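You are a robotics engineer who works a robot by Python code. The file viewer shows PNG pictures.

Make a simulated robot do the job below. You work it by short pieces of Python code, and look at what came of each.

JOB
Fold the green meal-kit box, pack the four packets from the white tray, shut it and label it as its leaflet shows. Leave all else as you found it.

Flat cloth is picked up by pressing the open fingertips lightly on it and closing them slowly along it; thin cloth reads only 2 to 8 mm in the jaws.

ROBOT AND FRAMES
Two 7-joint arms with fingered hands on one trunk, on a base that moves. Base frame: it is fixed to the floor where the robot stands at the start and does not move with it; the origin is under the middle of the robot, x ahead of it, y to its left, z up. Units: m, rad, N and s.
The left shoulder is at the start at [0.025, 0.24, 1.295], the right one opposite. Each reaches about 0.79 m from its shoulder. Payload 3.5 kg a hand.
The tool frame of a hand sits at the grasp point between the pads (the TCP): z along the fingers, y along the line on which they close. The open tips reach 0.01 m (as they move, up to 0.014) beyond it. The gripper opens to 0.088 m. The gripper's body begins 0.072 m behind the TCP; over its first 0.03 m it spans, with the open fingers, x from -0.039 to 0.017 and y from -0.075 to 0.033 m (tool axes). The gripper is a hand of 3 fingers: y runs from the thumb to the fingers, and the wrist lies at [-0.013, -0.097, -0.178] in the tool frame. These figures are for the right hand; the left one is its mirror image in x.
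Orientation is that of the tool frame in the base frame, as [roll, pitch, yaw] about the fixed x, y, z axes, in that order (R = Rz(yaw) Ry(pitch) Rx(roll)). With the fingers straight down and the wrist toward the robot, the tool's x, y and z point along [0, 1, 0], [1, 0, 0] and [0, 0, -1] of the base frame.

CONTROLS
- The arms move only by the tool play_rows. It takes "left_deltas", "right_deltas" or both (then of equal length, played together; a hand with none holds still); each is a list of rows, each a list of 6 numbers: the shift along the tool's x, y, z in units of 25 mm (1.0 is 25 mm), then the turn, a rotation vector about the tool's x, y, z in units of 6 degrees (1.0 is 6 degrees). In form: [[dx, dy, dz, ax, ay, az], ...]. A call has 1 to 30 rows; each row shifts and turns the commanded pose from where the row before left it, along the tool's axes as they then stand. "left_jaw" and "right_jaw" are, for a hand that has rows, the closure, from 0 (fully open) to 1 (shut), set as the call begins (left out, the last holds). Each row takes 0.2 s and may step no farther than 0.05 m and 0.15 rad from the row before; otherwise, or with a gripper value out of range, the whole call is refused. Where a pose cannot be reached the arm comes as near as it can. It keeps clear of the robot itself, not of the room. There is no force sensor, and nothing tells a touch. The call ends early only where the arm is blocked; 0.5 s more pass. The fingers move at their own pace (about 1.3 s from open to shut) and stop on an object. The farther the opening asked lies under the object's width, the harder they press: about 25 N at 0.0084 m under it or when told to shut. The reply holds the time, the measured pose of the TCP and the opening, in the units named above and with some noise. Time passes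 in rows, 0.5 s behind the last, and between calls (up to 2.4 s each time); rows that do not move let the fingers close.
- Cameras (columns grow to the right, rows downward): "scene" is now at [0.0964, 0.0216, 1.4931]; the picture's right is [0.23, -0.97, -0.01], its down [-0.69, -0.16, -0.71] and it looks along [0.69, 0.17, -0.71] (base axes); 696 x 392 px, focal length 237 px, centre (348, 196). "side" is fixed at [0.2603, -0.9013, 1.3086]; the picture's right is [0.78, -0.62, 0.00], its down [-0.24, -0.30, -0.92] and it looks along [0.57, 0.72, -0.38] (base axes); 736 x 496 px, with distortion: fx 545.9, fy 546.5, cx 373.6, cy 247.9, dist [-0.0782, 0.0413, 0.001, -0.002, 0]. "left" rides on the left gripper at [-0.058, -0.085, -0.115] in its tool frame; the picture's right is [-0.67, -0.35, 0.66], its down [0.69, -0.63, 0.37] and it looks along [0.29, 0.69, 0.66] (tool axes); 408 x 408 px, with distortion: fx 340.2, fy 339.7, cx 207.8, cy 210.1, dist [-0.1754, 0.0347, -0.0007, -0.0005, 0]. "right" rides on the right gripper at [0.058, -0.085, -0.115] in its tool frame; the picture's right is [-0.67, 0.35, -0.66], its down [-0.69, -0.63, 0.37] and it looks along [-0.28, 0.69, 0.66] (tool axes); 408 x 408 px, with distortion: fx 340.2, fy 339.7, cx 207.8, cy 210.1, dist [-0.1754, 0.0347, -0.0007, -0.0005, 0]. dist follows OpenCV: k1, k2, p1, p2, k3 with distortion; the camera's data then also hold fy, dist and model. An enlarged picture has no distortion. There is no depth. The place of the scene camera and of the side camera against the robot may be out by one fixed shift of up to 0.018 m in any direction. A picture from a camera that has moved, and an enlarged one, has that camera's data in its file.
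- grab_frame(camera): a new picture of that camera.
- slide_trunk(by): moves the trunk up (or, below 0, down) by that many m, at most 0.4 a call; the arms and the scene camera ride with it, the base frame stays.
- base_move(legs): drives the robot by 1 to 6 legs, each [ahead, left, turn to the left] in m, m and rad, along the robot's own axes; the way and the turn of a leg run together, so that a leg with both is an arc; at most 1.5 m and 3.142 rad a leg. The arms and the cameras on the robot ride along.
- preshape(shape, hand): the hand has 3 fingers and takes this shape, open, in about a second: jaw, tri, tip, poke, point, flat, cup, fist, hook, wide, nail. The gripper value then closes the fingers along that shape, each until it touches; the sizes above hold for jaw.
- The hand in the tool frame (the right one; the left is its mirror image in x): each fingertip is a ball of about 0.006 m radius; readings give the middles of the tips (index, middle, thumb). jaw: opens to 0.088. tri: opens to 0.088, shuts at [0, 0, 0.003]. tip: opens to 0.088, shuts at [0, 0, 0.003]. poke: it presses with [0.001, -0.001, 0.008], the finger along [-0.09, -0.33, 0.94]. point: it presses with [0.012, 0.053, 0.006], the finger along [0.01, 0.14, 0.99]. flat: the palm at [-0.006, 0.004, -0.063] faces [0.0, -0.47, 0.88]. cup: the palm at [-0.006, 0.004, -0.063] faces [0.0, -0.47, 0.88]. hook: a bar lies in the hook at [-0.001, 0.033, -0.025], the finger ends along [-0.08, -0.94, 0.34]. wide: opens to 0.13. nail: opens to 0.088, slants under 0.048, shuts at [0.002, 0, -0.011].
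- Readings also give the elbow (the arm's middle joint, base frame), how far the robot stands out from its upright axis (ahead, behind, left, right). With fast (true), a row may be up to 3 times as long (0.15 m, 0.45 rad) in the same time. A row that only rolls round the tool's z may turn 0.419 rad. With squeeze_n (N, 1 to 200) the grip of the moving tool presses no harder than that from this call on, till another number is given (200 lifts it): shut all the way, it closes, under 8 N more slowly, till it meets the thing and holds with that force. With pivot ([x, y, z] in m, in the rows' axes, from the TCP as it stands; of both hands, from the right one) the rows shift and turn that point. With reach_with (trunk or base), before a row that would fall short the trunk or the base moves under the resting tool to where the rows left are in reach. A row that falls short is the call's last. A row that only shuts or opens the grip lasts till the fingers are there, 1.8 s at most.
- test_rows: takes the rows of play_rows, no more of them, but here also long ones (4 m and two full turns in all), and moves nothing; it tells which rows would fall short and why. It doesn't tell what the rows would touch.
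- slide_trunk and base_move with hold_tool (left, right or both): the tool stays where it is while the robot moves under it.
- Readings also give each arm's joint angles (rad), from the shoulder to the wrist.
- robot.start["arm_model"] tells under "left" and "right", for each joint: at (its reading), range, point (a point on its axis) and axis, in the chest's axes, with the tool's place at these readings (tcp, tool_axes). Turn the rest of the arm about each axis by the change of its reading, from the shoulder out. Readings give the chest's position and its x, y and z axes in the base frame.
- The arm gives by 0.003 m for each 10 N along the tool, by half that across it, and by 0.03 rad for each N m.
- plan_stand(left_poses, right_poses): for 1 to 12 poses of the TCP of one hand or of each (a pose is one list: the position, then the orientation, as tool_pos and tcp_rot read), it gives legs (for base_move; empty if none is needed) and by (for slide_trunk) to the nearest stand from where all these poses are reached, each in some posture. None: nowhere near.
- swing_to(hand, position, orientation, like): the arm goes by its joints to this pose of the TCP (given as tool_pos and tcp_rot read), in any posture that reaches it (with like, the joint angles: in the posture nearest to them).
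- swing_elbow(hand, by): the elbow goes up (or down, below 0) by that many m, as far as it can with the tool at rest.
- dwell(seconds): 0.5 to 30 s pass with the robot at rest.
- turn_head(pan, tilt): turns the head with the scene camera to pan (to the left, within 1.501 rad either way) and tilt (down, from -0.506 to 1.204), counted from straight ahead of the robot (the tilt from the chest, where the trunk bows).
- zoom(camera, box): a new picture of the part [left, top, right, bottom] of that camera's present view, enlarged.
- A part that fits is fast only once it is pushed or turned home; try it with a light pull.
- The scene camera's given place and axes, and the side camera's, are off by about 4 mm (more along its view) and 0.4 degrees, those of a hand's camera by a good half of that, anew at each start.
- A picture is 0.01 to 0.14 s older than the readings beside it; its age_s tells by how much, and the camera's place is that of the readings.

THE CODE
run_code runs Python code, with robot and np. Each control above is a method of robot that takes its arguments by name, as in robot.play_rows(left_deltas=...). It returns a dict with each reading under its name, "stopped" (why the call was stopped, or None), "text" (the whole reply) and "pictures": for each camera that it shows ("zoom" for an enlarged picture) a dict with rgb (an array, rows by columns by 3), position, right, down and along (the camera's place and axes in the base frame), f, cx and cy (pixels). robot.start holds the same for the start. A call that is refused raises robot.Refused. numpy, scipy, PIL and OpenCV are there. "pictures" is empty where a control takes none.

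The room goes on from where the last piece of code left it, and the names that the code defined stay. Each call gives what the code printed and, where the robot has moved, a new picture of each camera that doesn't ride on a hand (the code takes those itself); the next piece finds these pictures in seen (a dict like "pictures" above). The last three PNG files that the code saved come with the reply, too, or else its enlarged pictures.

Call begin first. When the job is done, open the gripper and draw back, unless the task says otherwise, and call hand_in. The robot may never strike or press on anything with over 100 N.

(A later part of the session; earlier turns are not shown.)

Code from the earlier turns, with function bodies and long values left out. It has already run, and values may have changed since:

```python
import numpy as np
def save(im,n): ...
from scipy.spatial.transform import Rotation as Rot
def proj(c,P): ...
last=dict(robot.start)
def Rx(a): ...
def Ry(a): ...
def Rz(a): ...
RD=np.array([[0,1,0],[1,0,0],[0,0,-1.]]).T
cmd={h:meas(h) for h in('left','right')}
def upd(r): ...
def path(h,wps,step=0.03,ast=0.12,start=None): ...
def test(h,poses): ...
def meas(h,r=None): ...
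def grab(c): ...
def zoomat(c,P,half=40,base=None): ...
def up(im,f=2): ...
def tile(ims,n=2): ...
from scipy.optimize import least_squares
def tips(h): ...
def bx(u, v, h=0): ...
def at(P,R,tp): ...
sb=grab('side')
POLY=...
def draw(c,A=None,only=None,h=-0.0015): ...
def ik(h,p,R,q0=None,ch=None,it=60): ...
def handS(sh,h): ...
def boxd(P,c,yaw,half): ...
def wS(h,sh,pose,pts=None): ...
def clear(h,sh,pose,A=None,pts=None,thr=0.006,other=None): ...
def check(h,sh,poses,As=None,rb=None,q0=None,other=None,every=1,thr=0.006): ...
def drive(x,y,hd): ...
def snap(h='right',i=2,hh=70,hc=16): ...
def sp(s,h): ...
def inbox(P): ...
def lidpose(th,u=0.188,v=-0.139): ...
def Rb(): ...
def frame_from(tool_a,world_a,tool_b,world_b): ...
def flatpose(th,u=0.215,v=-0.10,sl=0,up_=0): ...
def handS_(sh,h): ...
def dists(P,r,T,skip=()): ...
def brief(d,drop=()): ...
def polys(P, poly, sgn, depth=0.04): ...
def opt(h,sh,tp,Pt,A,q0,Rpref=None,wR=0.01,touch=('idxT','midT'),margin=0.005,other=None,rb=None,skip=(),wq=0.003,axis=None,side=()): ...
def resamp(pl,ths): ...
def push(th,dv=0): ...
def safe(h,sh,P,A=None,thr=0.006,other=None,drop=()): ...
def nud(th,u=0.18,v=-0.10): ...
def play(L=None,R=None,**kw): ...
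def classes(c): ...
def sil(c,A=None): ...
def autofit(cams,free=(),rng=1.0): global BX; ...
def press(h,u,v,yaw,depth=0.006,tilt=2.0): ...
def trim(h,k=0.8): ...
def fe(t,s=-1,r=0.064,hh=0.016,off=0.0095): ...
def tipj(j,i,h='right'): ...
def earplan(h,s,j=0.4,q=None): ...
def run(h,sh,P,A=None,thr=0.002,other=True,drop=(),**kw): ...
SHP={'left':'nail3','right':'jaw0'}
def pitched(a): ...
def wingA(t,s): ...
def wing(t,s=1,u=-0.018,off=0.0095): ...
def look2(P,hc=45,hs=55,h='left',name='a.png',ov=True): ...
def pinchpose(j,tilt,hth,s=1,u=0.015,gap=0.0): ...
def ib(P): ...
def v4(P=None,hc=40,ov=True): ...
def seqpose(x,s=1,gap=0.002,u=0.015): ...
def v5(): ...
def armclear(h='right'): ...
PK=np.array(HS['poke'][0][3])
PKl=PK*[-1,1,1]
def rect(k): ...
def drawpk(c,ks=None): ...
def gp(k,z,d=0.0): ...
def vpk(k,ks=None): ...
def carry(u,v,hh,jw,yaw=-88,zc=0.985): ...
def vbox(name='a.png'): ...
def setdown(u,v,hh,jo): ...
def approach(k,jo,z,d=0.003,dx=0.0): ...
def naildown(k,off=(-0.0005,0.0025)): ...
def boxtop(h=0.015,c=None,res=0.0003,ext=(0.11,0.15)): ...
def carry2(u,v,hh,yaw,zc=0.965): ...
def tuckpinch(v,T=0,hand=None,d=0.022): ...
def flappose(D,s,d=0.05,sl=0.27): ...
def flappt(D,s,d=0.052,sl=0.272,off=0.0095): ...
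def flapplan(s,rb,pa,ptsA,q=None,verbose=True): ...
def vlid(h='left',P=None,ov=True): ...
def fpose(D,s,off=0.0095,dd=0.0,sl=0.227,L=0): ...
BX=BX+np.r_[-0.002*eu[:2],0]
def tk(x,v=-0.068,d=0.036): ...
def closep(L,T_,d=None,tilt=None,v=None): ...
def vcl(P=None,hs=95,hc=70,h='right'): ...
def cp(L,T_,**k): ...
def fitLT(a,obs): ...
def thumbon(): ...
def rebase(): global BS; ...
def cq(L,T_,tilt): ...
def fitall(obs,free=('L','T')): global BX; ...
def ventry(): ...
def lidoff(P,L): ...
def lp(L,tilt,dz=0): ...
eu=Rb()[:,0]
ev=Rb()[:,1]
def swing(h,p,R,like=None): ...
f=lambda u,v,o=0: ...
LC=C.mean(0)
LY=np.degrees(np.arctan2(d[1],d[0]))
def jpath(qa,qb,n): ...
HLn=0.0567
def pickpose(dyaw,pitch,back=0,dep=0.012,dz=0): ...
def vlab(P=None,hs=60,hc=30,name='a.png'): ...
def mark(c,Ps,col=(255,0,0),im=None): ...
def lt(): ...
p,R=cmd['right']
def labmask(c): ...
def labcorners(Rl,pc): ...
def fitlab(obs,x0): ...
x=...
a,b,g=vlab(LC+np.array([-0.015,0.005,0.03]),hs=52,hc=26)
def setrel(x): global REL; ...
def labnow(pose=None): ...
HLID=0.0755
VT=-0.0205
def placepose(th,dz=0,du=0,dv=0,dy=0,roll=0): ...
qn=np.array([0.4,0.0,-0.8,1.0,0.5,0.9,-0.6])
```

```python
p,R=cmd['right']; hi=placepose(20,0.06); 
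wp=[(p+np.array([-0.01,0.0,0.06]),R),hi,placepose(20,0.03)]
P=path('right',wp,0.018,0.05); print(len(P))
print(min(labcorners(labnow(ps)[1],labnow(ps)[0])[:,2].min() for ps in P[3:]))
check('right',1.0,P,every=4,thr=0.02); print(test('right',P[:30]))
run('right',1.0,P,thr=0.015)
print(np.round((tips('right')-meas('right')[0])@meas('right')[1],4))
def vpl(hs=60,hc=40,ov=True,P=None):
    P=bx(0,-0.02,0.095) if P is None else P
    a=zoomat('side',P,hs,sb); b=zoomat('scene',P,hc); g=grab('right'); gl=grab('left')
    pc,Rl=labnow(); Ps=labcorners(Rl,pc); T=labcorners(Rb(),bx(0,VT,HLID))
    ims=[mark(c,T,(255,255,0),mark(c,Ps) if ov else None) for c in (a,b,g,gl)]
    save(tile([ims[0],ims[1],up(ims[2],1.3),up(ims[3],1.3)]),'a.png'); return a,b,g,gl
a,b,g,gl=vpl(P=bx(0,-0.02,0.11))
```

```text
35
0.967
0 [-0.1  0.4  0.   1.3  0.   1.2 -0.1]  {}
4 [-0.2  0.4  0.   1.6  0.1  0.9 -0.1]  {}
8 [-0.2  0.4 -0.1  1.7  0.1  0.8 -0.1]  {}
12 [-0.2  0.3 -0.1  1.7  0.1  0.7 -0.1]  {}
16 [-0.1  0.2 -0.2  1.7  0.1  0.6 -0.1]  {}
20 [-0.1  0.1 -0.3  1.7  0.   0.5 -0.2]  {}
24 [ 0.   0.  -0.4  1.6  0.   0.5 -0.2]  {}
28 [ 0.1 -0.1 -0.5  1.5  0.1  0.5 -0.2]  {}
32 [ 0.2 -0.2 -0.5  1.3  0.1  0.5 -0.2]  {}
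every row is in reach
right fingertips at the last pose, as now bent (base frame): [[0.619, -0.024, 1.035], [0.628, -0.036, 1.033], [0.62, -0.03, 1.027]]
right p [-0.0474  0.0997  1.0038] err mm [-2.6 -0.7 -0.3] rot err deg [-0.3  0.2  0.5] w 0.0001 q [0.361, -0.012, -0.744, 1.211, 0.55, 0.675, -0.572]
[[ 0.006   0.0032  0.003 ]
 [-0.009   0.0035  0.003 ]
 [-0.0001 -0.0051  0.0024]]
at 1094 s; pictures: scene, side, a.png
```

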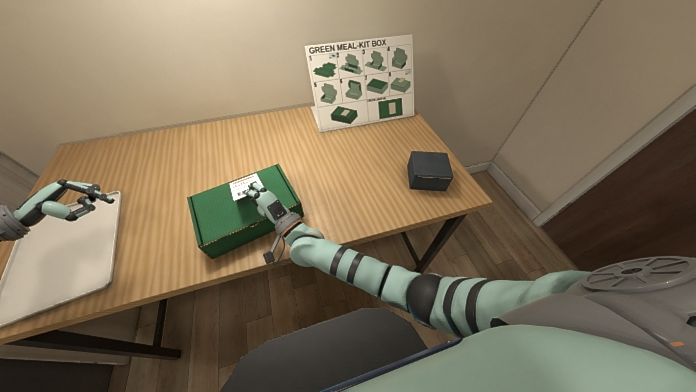

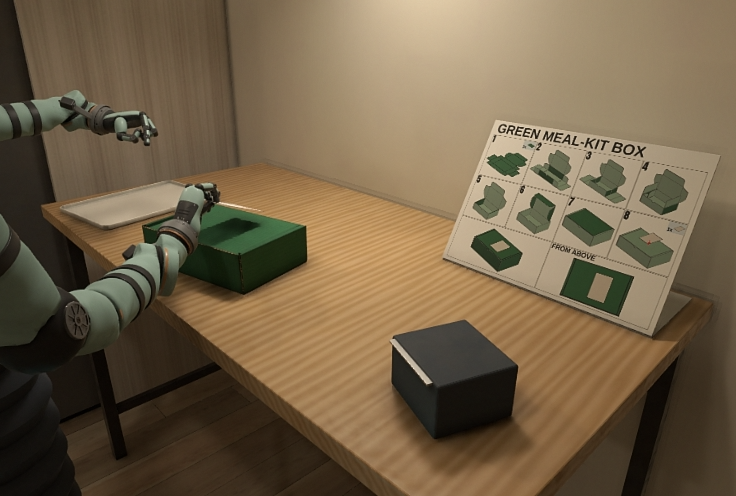

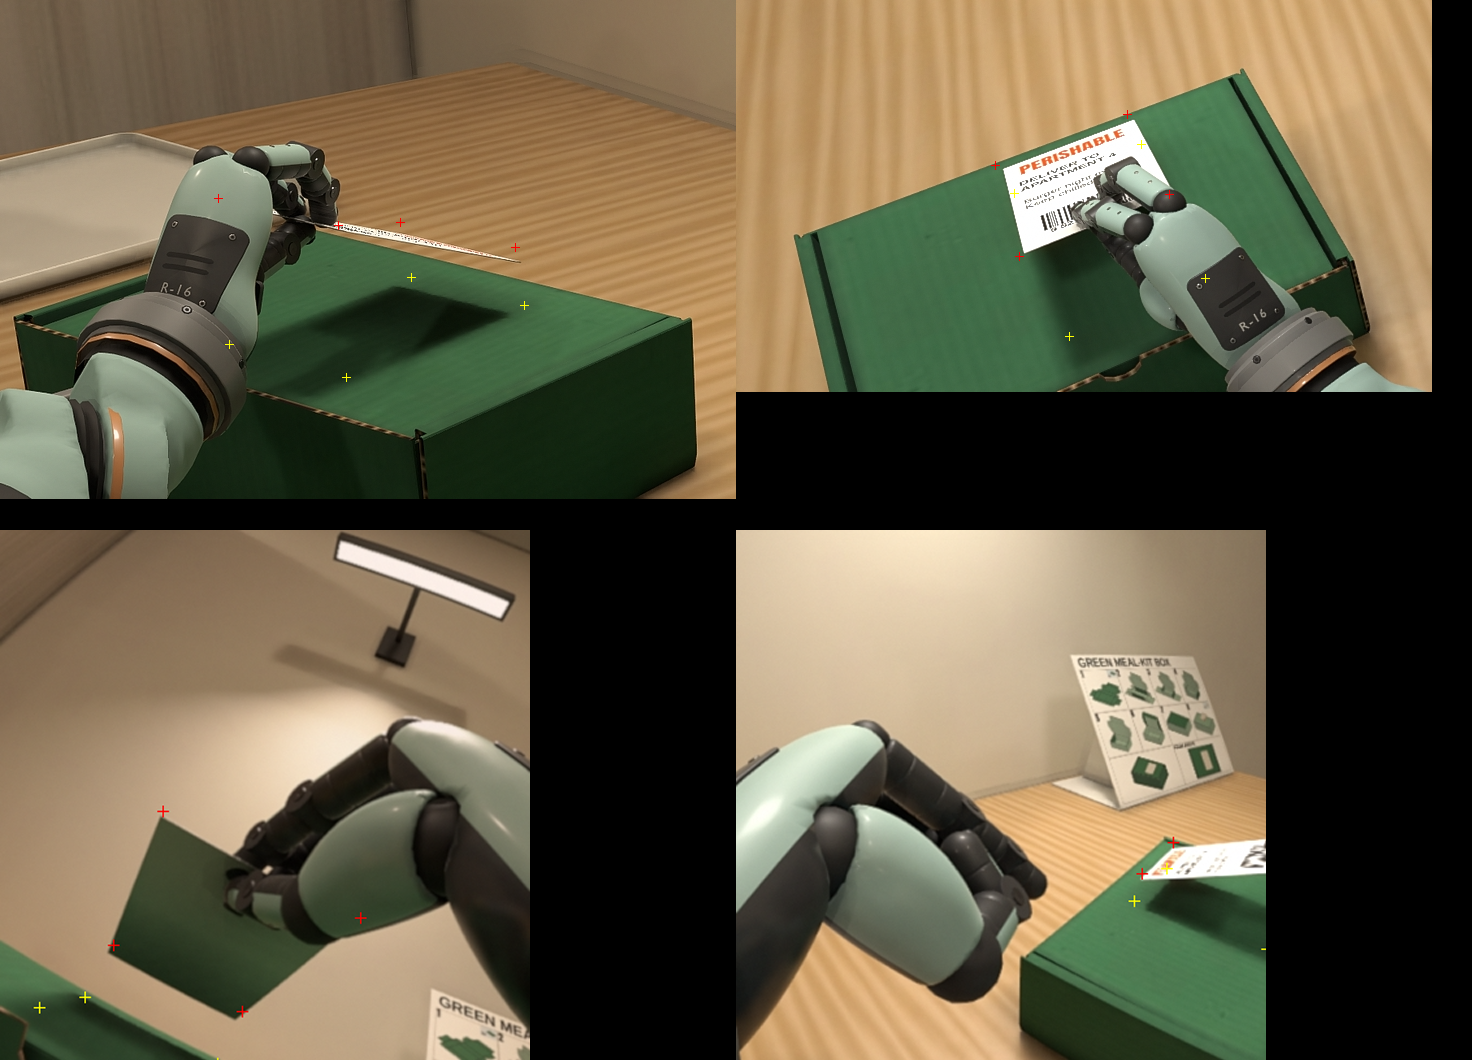

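```python
pc,Rl=labnow(); e_=Rot.from_matrix(Rl).as_euler('ZYX',degrees=True); x0=np.r_[pc,e_]; print(x0)
fl=lambda u,v:((u-736+0.5)/1.3-0.5,(v-530+0.5)/1.3-0.5)
x=fitlab([(a,2,(520,262)),(b,3,(1003-736,168)),(b,2,(1135-736,120)),(b,0,(1024-736,253)),(gl,3,fl(1146,880))],x0)
print(ib(labcorners(Rz(x[3])@Ry(x[4])@Rx(x[5]),x[:3])), x[3]-BX[2]); print(ib(labcorners(Rl,pc)))
zs=zoomat('side',bx(0,0.0,0.06),75,sb); zc=zoomat('scene',bx(0,0,0.05),52)
save(tile([draw(zs),draw(zc),up(draw(gl),1.5)]),'a.png')
```

```text
[-0.0056  0.1112  0.9859 13.5505 20.216  -0.2567]
[-0.0048  0.1085  0.9824 13.3691 22.6591  0.4891] [-0.7 -0.5  0.7  1.3  0.3  0.4  0.4 -0.2 -2.8 -2.2]
[[-0.0515  0.0146  0.1431]
 [-0.0514 -0.0612  0.1425]
 [ 0.0533 -0.0607  0.0988]
 [ 0.0532  0.0151  0.0994]] 0.27025628544203073
[[-0.0529  0.0172  0.1438]
 [-0.0522 -0.0586  0.1441]
 [ 0.0542 -0.0578  0.1049]
 [ 0.0535  0.018   0.1046]]
at 1094 s; pictures: a.png
```

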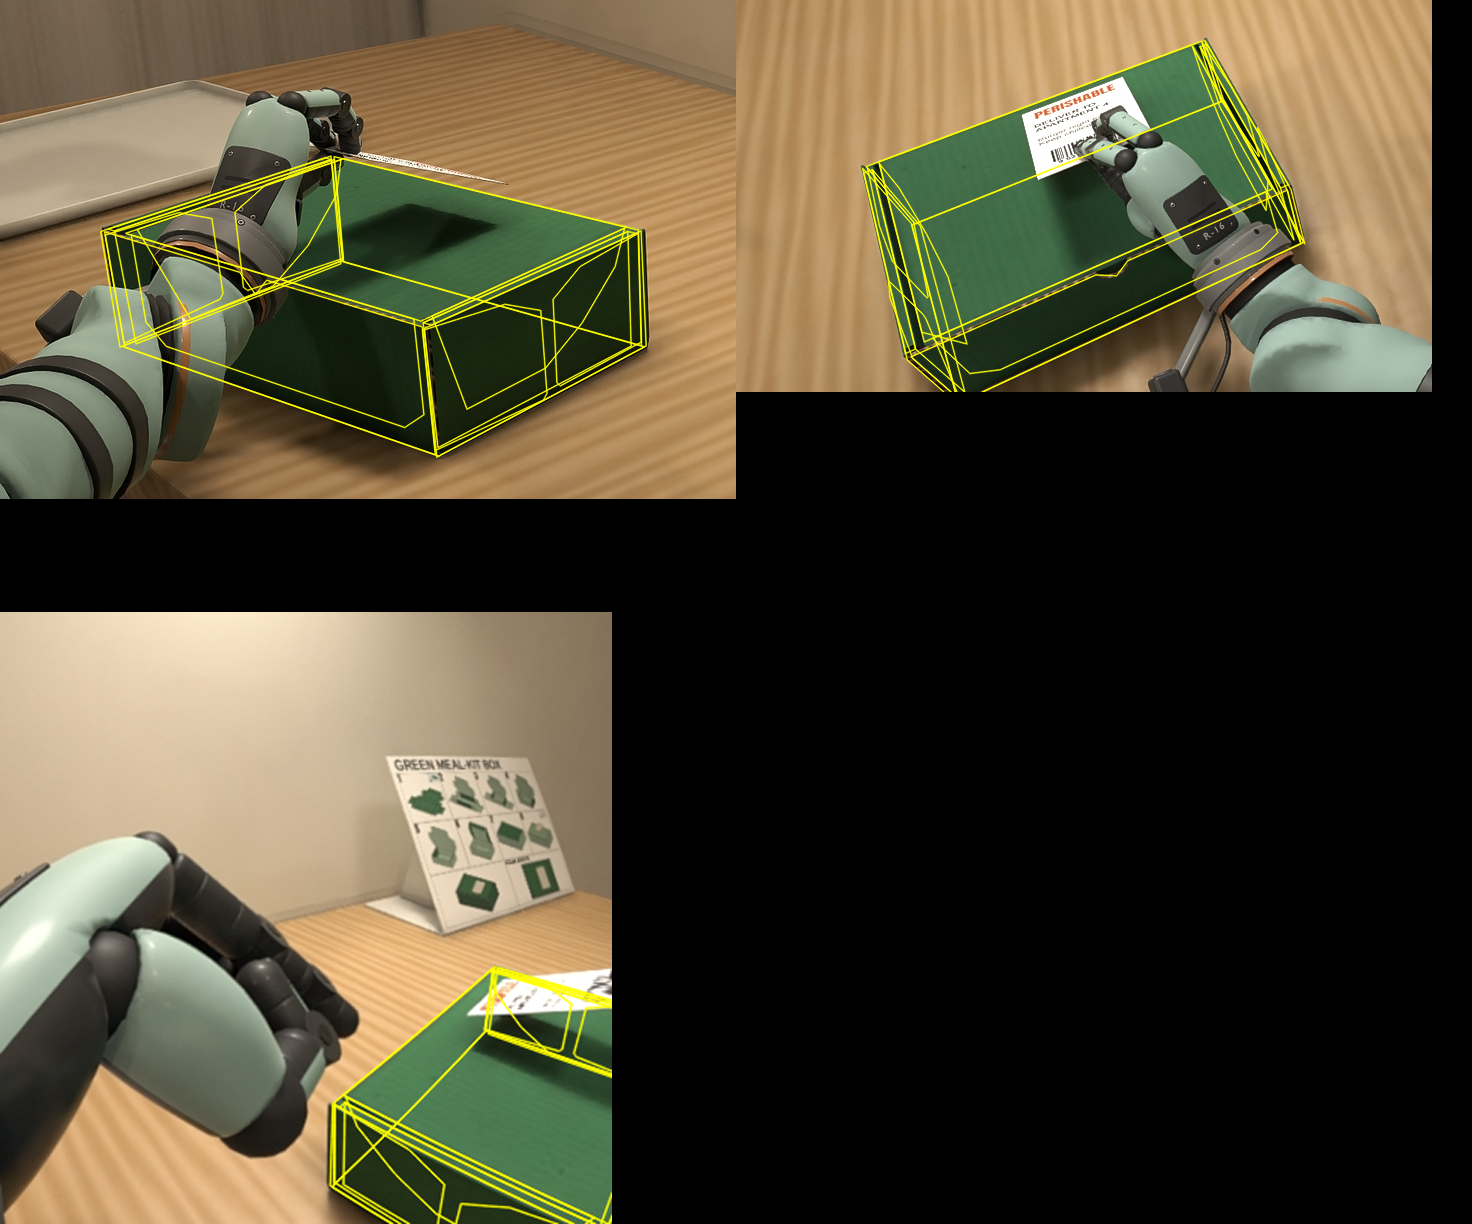

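```python
setrel(x)
ps=placepose(21); q,e,pts=ik('right',*ps); print(brief(clear('right',0.85,ps,None,pts,0.025)))
err=meas('right')[0]-cmd['right'][0]; print(err)
RPL=Rz(-55)@Ry(-28)@RD
def pin(dz,u=0.047,v=None): return at(bx(u,VT if v is None else v,HLID+0.0064+(HLn-u)*np.tan(np.radians(21))+dz),RPL,PKl)
PL=path('left',[(pin(0.08)[0]+np.array([0,0.08,0]),RPL),pin(0.045,v=0.02)],0.025,0.08)
check('left','poke',PL,every=3,thr=0.03,other=('right',1.0,cmd['right']))
run('left','poke',PL,thr=0.015)
ps=placepose(21,0.006)
run('right',1.0,path('right',[(ps[0]-err*0.7,ps[1])],0.005),thr=0.008)
pc,Rl=labnow(); print(ib(labcorners(Rl,pc)))
a,b,g,gl=vpl(hs=45,hc=32)
```

```text
thb1-F:18 thb2-F:20 thb1-L:20 thb2-L:22 thbT-L:22 thb1-T:20 thb2-T:22 wrist-table:17 fore-table:24
[-0.0026 -0.0007 -0.0003]
0 [ 0.4  0.9 -0.1  1.2  2.5 -1.3 -0.2]  {}
3 [ 0.4  0.8 -0.1  1.3  2.3 -1.2 -0.3]  {}
6 [ 0.5  0.8 -0.2  1.3  2.2 -1.2 -0.4]  {}
9 [ 0.6  0.7 -0.2  1.3  2.  -1.1 -0.6]  {}
12 [ 0.6  0.6 -0.3  1.3  1.9 -1.1 -0.7]  {}
left p [0.029  0.1631 0.9936] err mm [-1.3  0.5 -1.2] rot err deg [ 0.   0.1 -0.1] w 0.0003 q [0.592, 0.553, -0.325, 1.297, 1.782, -1.005, -0.675]
right p [-0.0452  0.1022  0.9823] err mm [-1.1 -1.3 -1.4] rot err deg [-0.2 -0.   0.5] w 0.0001 q [0.412, -0.017, -0.791, 1.068, 0.475, 0.826, -0.543]
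[[-0.049   0.0164  0.1209]
 [-0.0483 -0.0594  0.1211]
 [ 0.0575 -0.0586  0.0805]
 [ 0.0569  0.0172  0.0803]]
at 1099 s; pictures: scene, side, a.png
```

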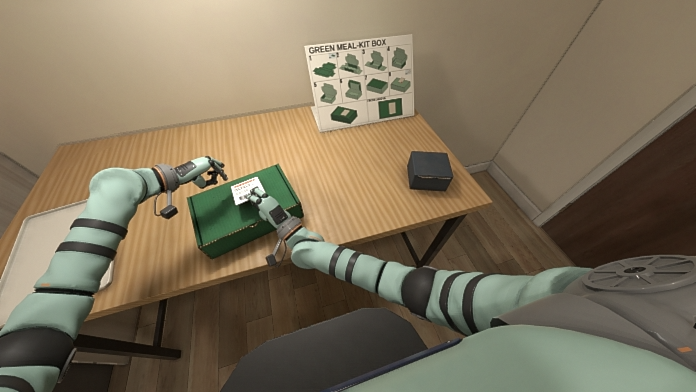

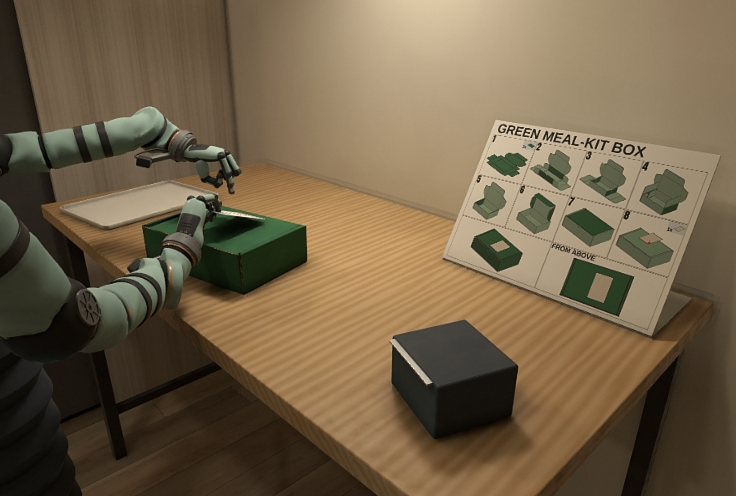

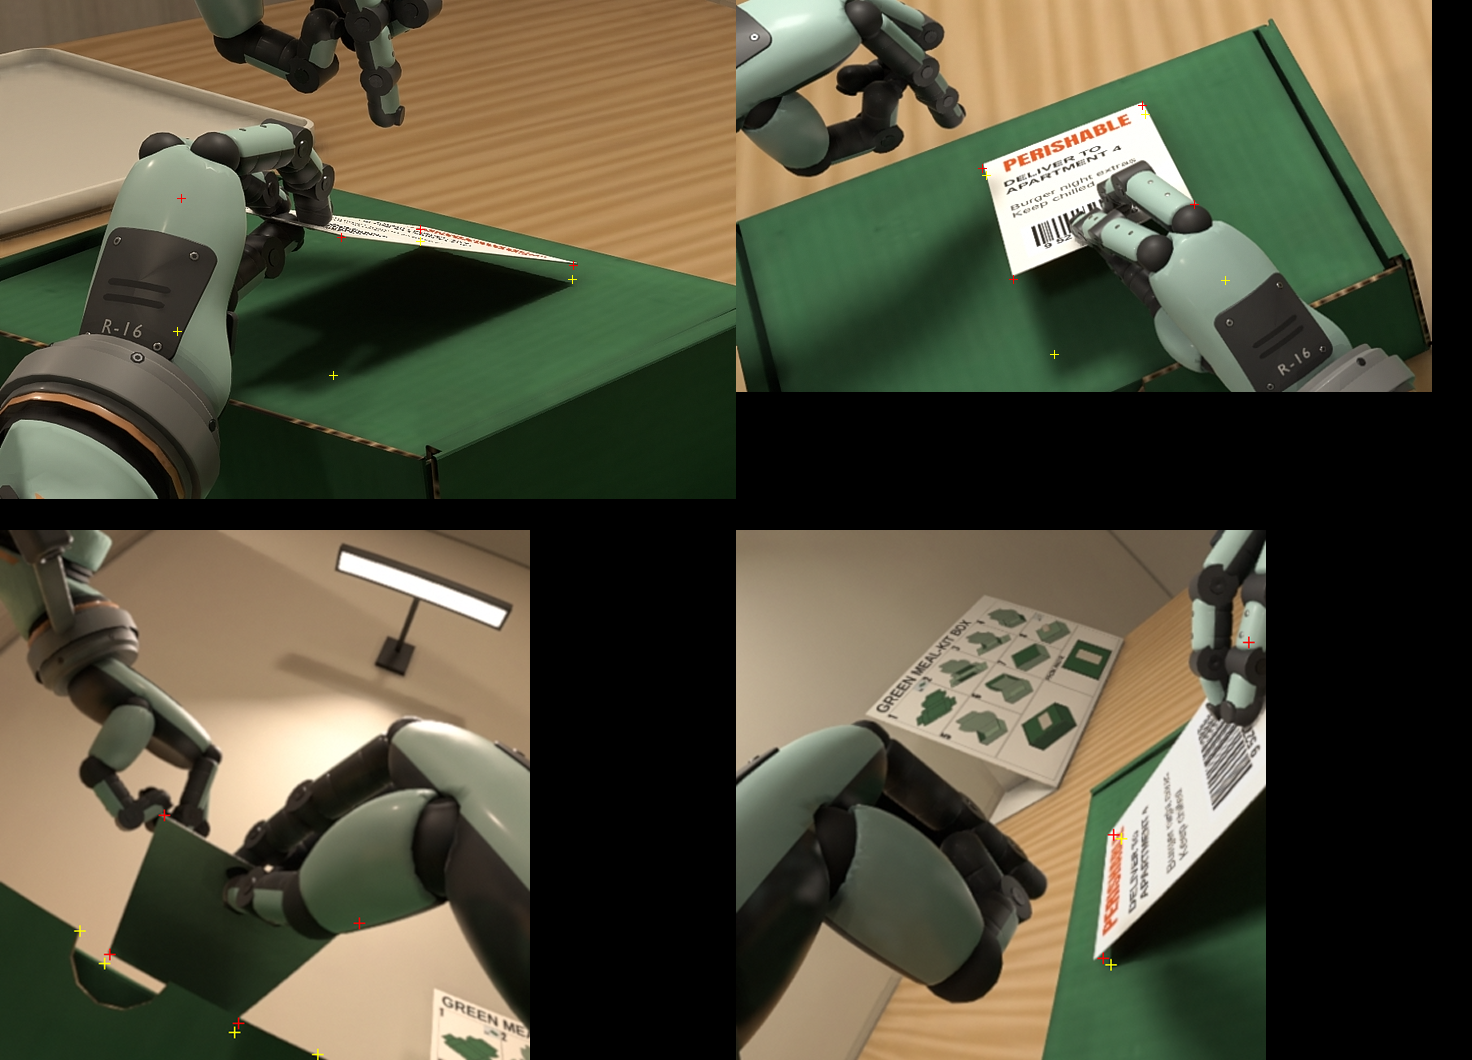

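```python
p,R=cmd['right']
play(R=path('right',[(p-0.001*eu+0.0005*ev+np.array([0,0,-0.0065]),R)],0.0015))
pc,Rl=labnow(); print(ib(labcorners(Rl,pc)))
a,b,g,gl=vpl(hs=36,hc=28)
```

```text
right p [-0.0481  0.1037  0.9758] err mm [-3.  -0.  -1.4] rot err deg [-0.2 -0.   0.4] w 0.0001 q [0.412, -0.026, -0.801, 1.038, 0.461, 0.853, -0.543]
[[-0.0515  0.0186  0.1144]
 [-0.051  -0.0572  0.1146]
 [ 0.0549 -0.0566  0.074 ]
 [ 0.0544  0.0192  0.0738]]
at 1100 s; pictures: scene, side, a.png
```

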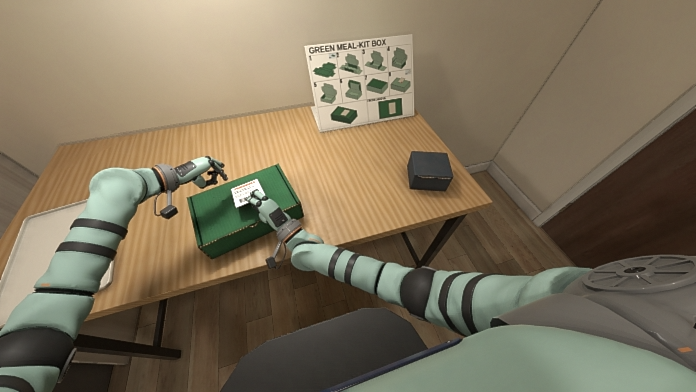

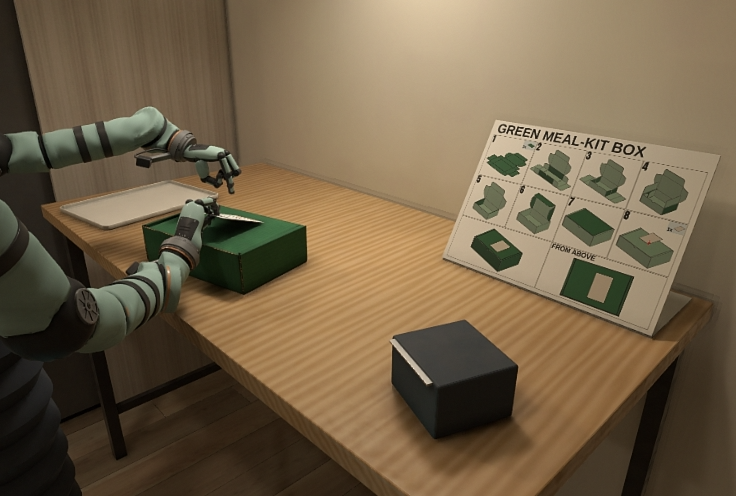

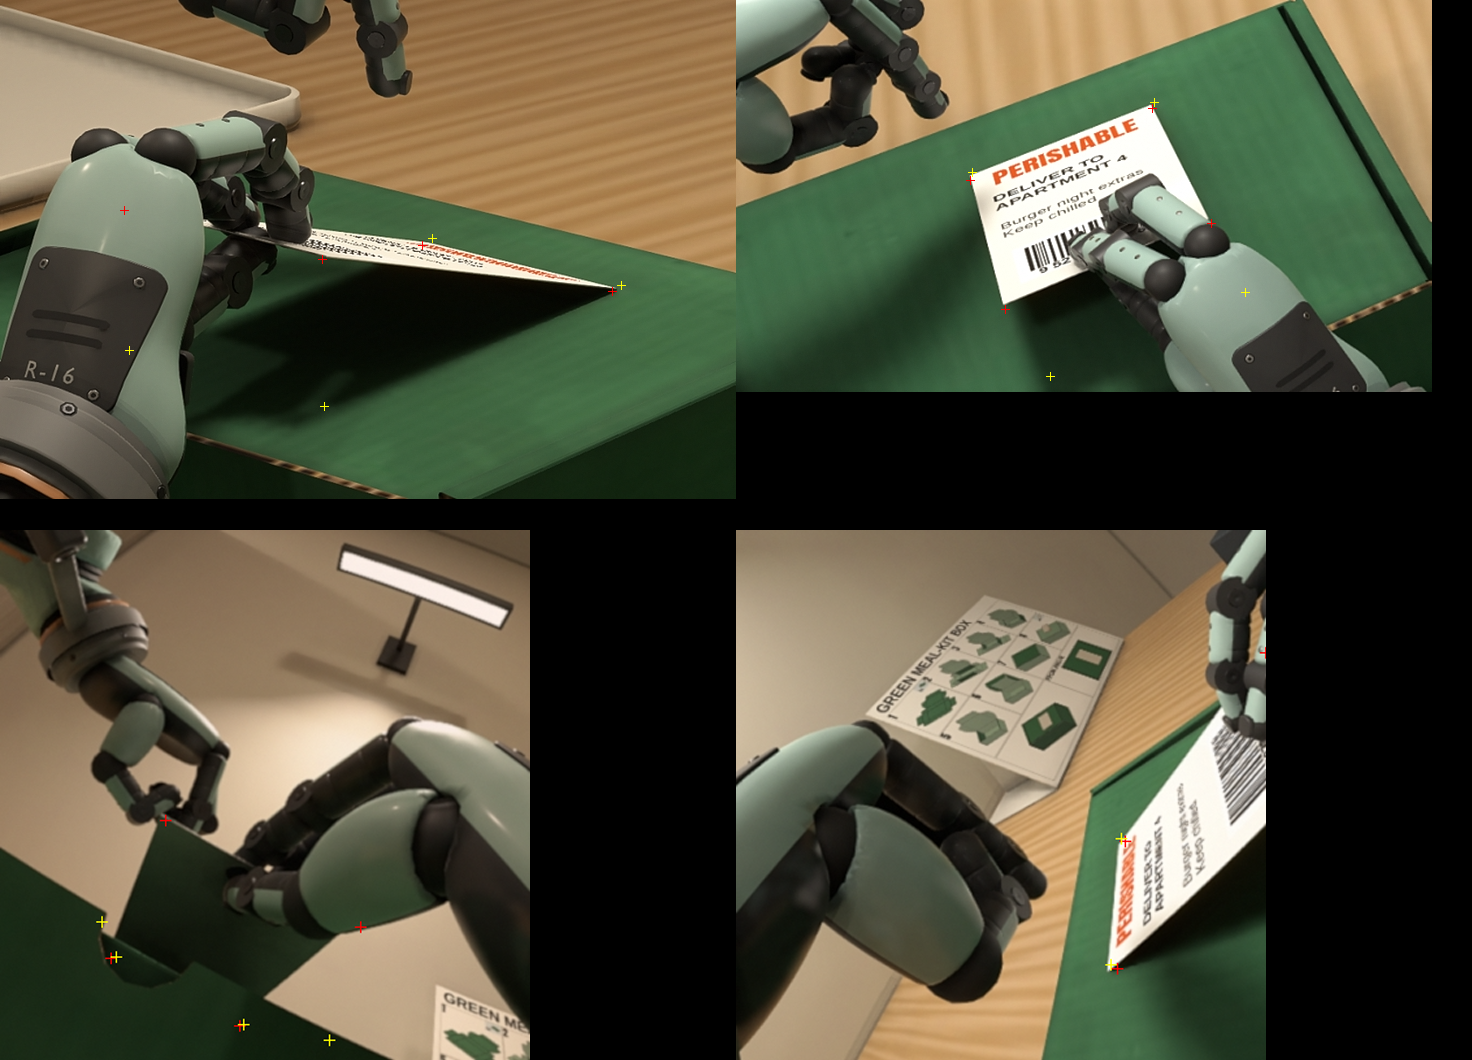

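```python
PL=path('left',[pin(0.02),pin(0.004)],0.008,0.08)
check('left','poke',PL,every=3,thr=0.03,other=('right',1.0,cmd['right']))
play(L=PL); print(ib(tips('left')))
a=zoomat('side',bx(0.03,VT,0.085),24,sb); b=zoomat('scene',bx(0.02,VT,0.085),22); gl=grab('left')
save(tile([mark(a,tips('left')[0]),mark(b,tips('left')[0]),up(mark(gl,tips('left')[0]),1.3)]),'a.png')
```

```text
0 [ 0.6  0.5 -0.3  1.3  1.8 -1.  -0.7]  {}
3 [ 0.6  0.5 -0.4  1.2  1.8 -1.  -0.7]  {}
6 [ 0.6  0.4 -0.4  1.2  1.7 -0.9 -0.8]  {'idxT-L': 17}
left p [0.0413 0.122  0.9529] err mm [ 1.8 -1.2 -0.9] rot err deg [0.1 0.1 0.1] w 0.0003 q [0.625, 0.424, -0.351, 1.143, 1.731, -0.93, -0.799]
[[ 0.047  -0.0224  0.0894]
 [ 0.0487  0.0019  0.1255]
 [ 0.0375 -0.0053  0.121 ]]
at 1102 s; pictures: scene, side, a.png
```

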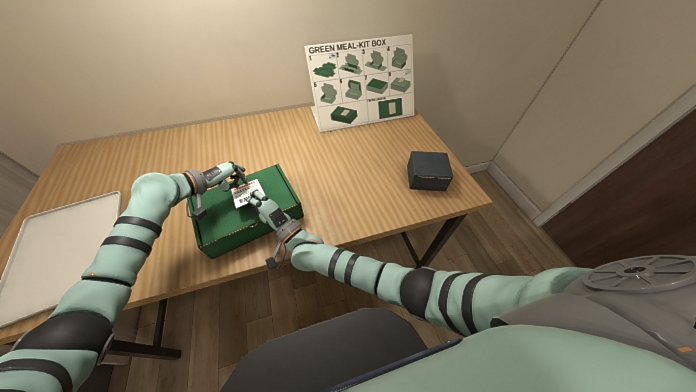

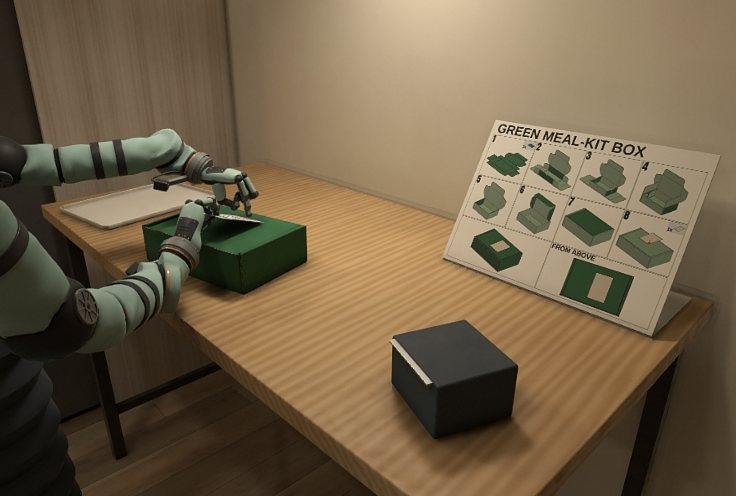

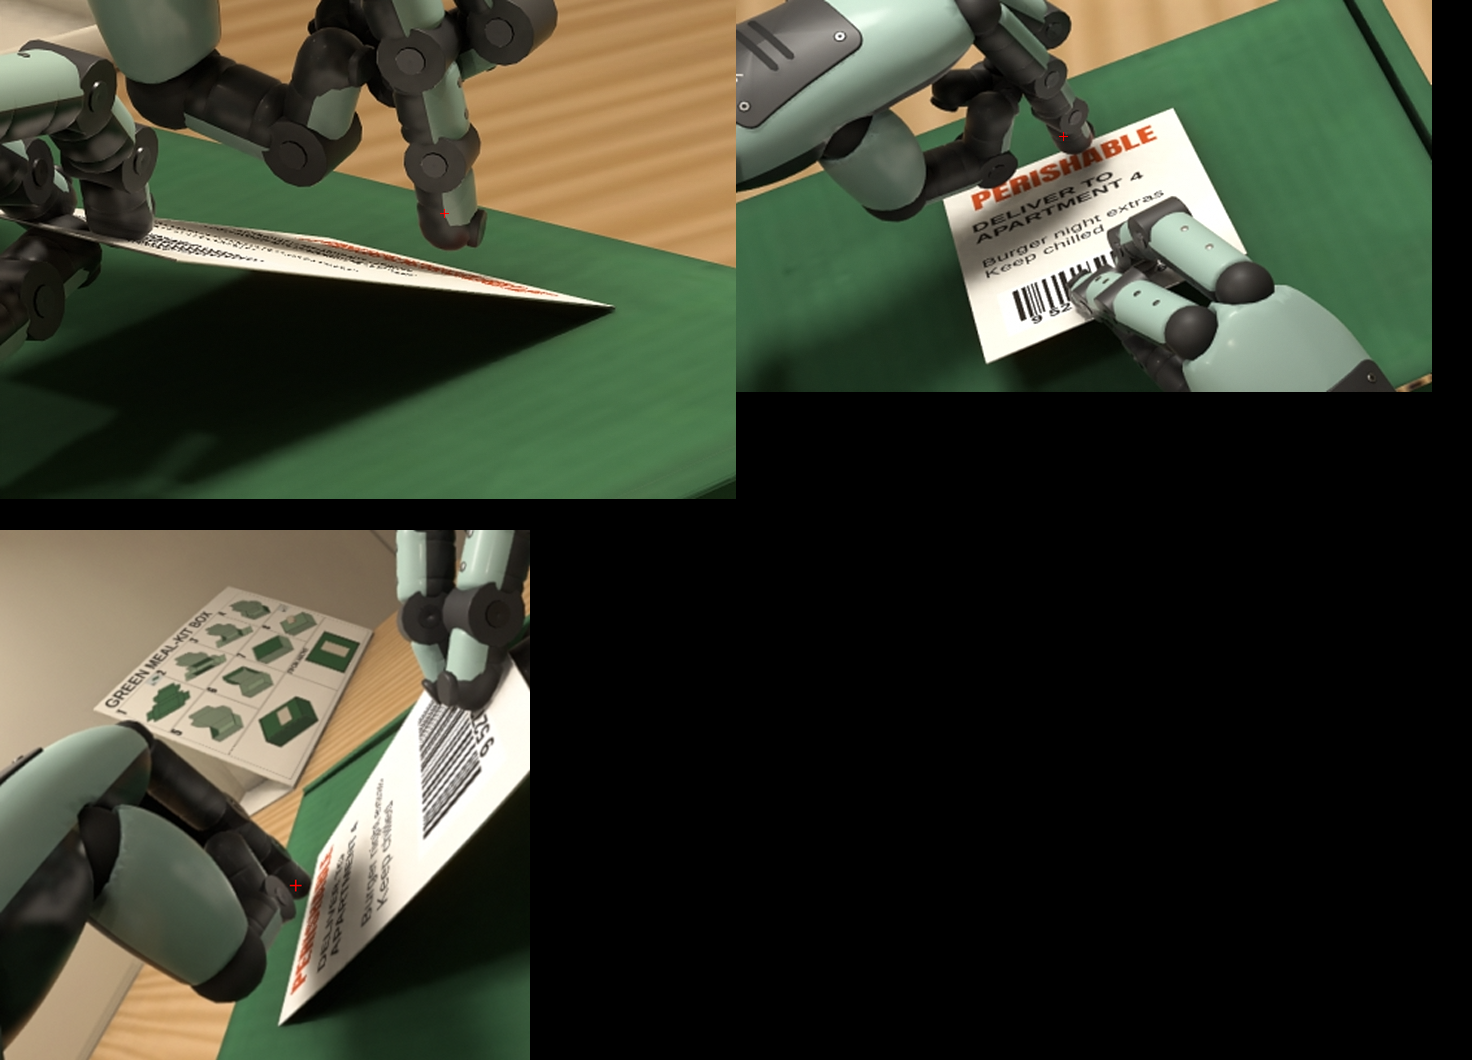

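```python
p0,R0=cmd['left']; p0=p0-0.002*eu+0.002*ev
ims=[]
for d in (0.003,0.0045,0.006):
    play(L=path('left',[(p0+np.array([0,0,-d]),R0)],0.0015),quiet=True)
    print(d,np.round((meas('left')[0]-cmd['left'][0])*1000,1),ib(tips('left'))[0],last['left_fingertips'][0],last['right_fingertips'])
    a=zoomat('side',bx(0.03,VT,0.085),24,sb); ims.append(a['rgb'])
ims.append(up(grab('left')['rgb'],1.22))
save(tile(ims),'a.png')
```

```text
0.003 [ 0.8 -0.2 -0.4] [ 0.0442 -0.0192  0.0869] [-0.0025, 0.0001, 0.0023] [[0.006, 0.0032, 0.003], [-0.009, 0.0035, 0.003], [-0.0001, -0.0051, 0.0024]]
0.0045 [-0.9 -2.  -0.4] [ 0.0439 -0.0223  0.0864] [-0.0016, 0.0025, 0.0025] [[0.006, 0.0032, 0.003], [-0.009, 0.0035, 0.003], [-0.0001, -0.0051, 0.0024]]
0.006 [-1.1 -1.3  0.2] [ 0.0442 -0.0232  0.086 ] [-0.0018, 0.0042, 0.0028] [[0.006, 0.0032, 0.003], [-0.009, 0.0035, 0.003], [-0.0001, -0.0051, 0.0024]]
at 1104 s; pictures: scene, side, a.png
```

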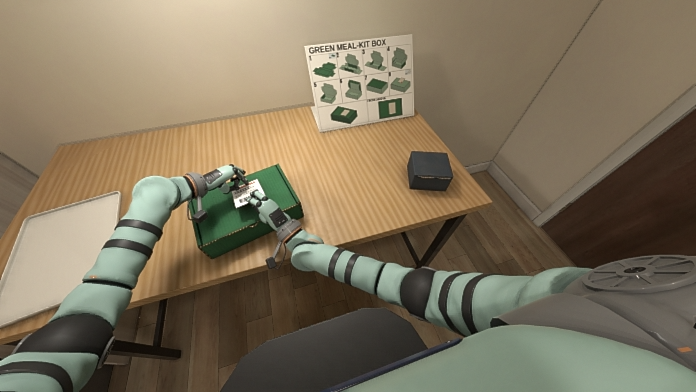

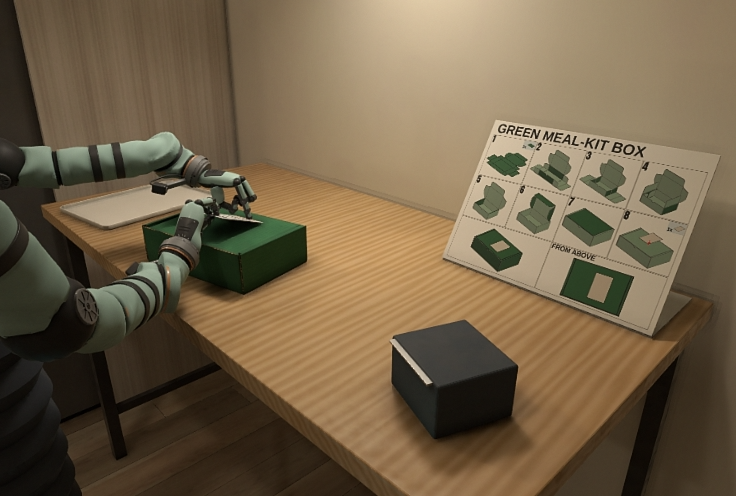

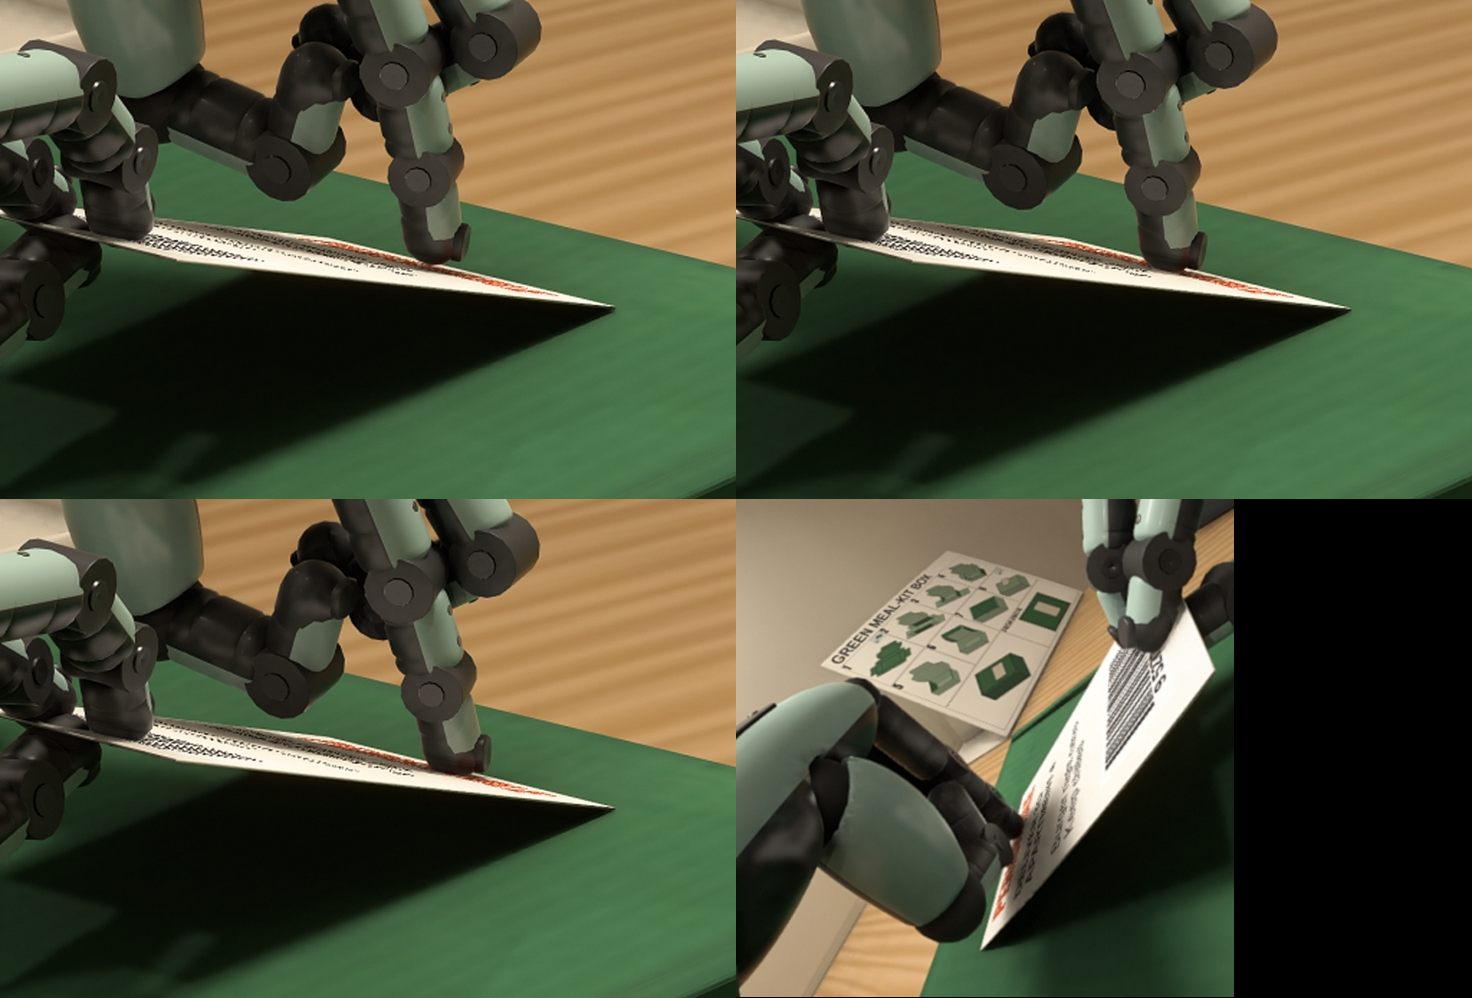

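```python
play(R=[cmd['right']]*4,rj=0.82,squeeze_n=10); SHP['right']=0.82
print(ib(tips('right')),ib(tips('left'))[0],last['left_fingertips'][0])
a,b,g,gl=vpl(hs=36,hc=28,ov=False)
```

```text
right p [-0.0483  0.1035  0.976 ] err mm [-3.1 -0.2 -1.2] rot err deg [-0.2 -0.   0.4] w 0.018 q [0.412, -0.026, -0.801, 1.038, 0.461, 0.852, -0.543]
[[-0.0389 -0.0121  0.1279]
 [-0.0339 -0.0256  0.1264]
 [-0.0447 -0.0165  0.0985]] [ 0.0415 -0.0182  0.0835] [-0.0022, -0.0021, 0.0025]
at 1106 s; pictures: scene, side, a.png
```

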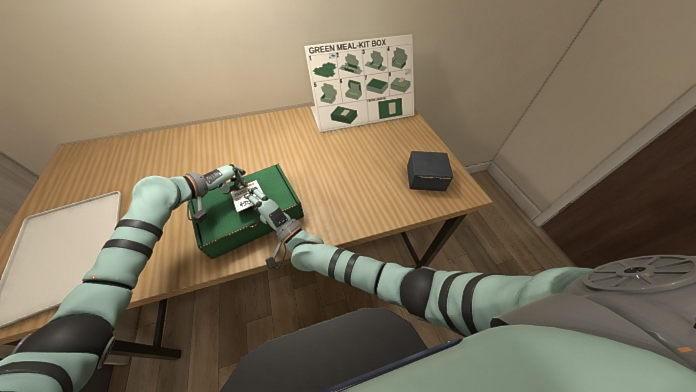

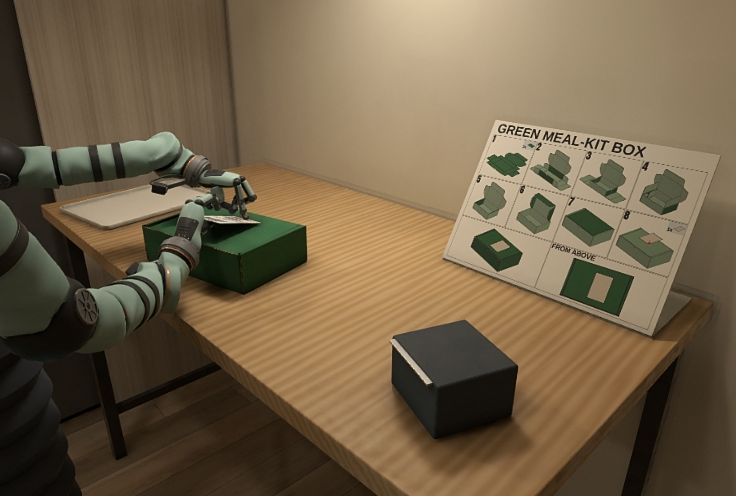

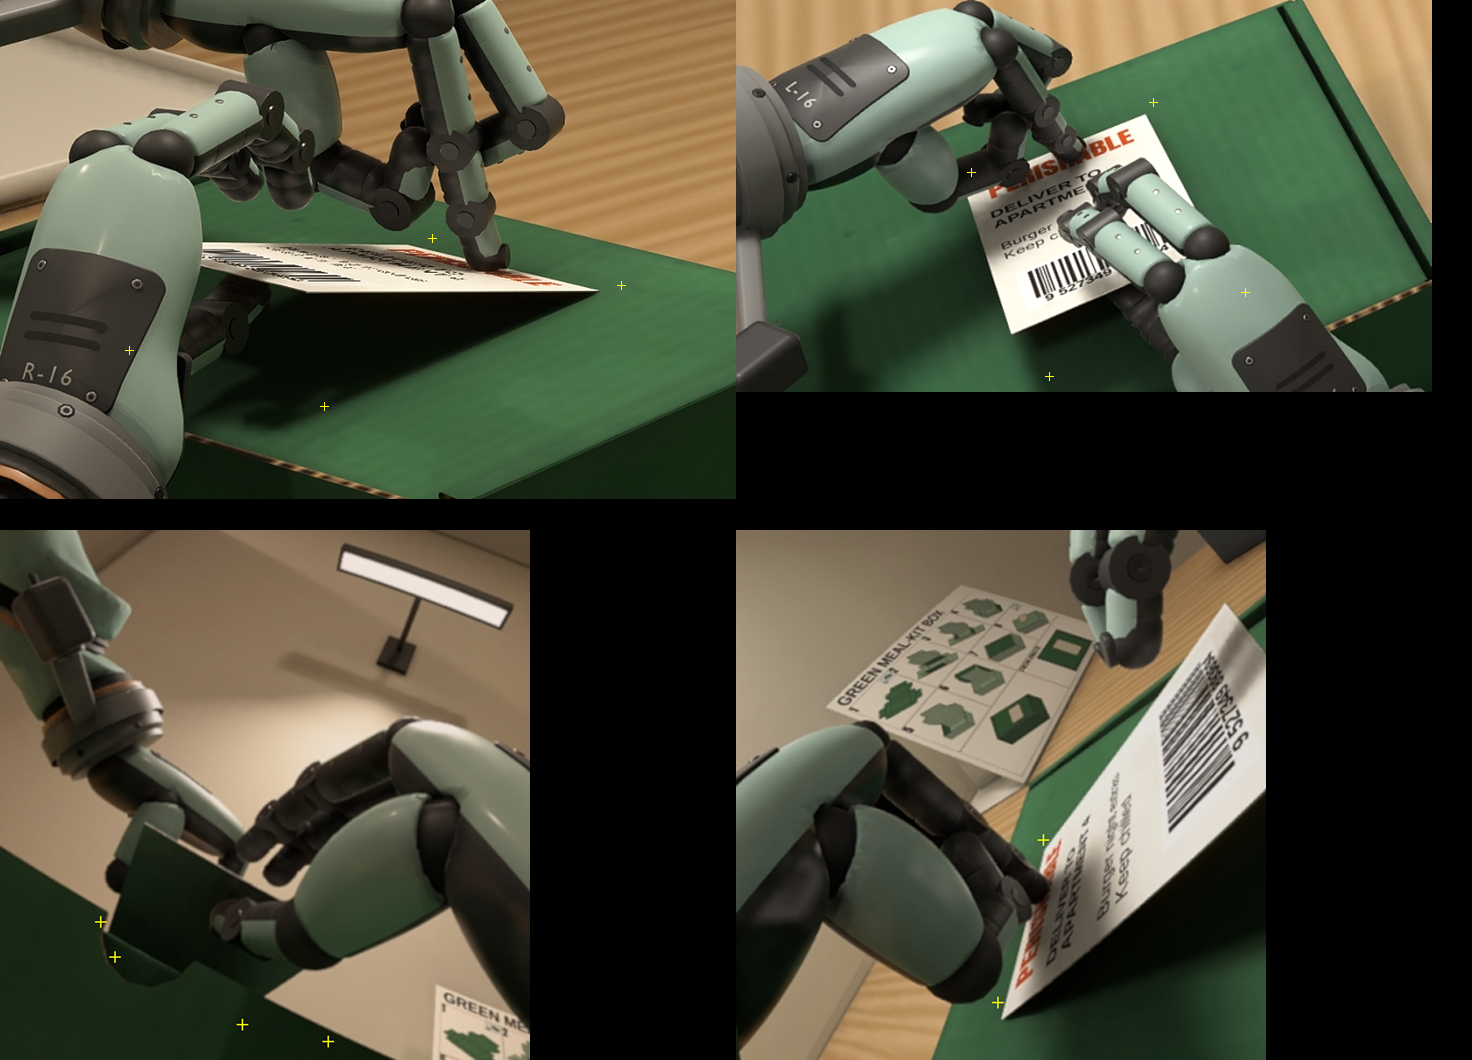

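```python
x=fitlab([(a,2,(598,291)),(a,1,(307,293)),(b,2,(1145-736,114)),(b,0,(1011-736,334)),(gl,3,fl(1002,1019))],np.r_[bx(0,VT,0.09),BX[2],16,0])
def rep(x):
    Cc=ib(labcorners(Rz(x[3])@Ry(x[4])@Rx(x[5]),x[:3])); print(Cc,'far mid',Cc[2:].mean(0),'near mid',Cc[:2].mean(0),'yaw',round(x[3]-BX[2],1))
rep(x)
x=fitlab([(a,2,(598,291)),(a,1,(307,293)),(b,2,(1145-736,114)),(b,0,(1011-736,334))],x); rep(x)
```

```text
[-0.0089  0.1149  0.9519 14.4124 16.4259  0.8702] [ 0.4 -0.5  0.2  0.6 -1.7  0.6 -1.  -0.5  1.7 -1.7]
[[-0.0567  0.0207  0.107 ]
 [-0.0553 -0.0551  0.1059]
 [ 0.0534 -0.0526  0.0738]
 [ 0.052   0.0232  0.0749]] far mid [ 0.0527 -0.0147  0.0743] near mid [-0.056  -0.0172  0.1064] yaw 1.3
[-0.0092  0.1143  0.952  14.323  16.541   0.5893] [ 0.5 -0.2 -0.2 -0.  -0.2  0.6  0.2 -0.1]
[[-0.0571  0.0204  0.107 ]
 [-0.0557 -0.0554  0.1062]
 [ 0.053  -0.0531  0.0739]
 [ 0.0516  0.0227  0.0747]] far mid [ 0.0523 -0.0152  0.0743] near mid [-0.0564 -0.0175  0.1066] yaw 1.2
at 1106 s; pictures: none, as the robot has not moved
```

```python
pl,Rl_=cmd['left']; p,R=cmd['right']
dl=0.0055*eu-0.006*ev+np.array([0,0,-0.0008]); dr=0.005*eu-0.0035*ev
n=5
play(L=[(pl+dl*(i+1)/n,Rl_) for i in range(n)],R=[(p+dr*(i+1)/n,R) for i in range(n)])
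print(ib(tips('right')),ib(tips('left'))[0],last['left_fingertips'][0])
a,b,g,gl=vpl(hs=36,hc=28,ov=False)
```

```text
left p [0.0443 0.1197 0.948 ] err mm [ 0.4 -0.4  1. ] rot err deg [ 0.1 -0.  -0. ] w 0.0003 q [0.637, 0.405, -0.344, 1.096, 1.742, -0.929, -0.84]
right p [-0.0415  0.1009  0.9759] err mm [-2.  -0.5 -1.3] rot err deg [-0.1 -0.   0.5] w 0.0173 q [0.431, -0.024, -0.798, 1.019, 0.461, 0.859, -0.529]
[[-0.0329 -0.0162  0.1278]
 [-0.0278 -0.0296  0.1263]
 [-0.0383 -0.0212  0.0999]] [ 0.0501 -0.0264  0.0851] [-0.0022, 0.0015, 0.0024]
at 1108 s; pictures: scene, side, a.png
```

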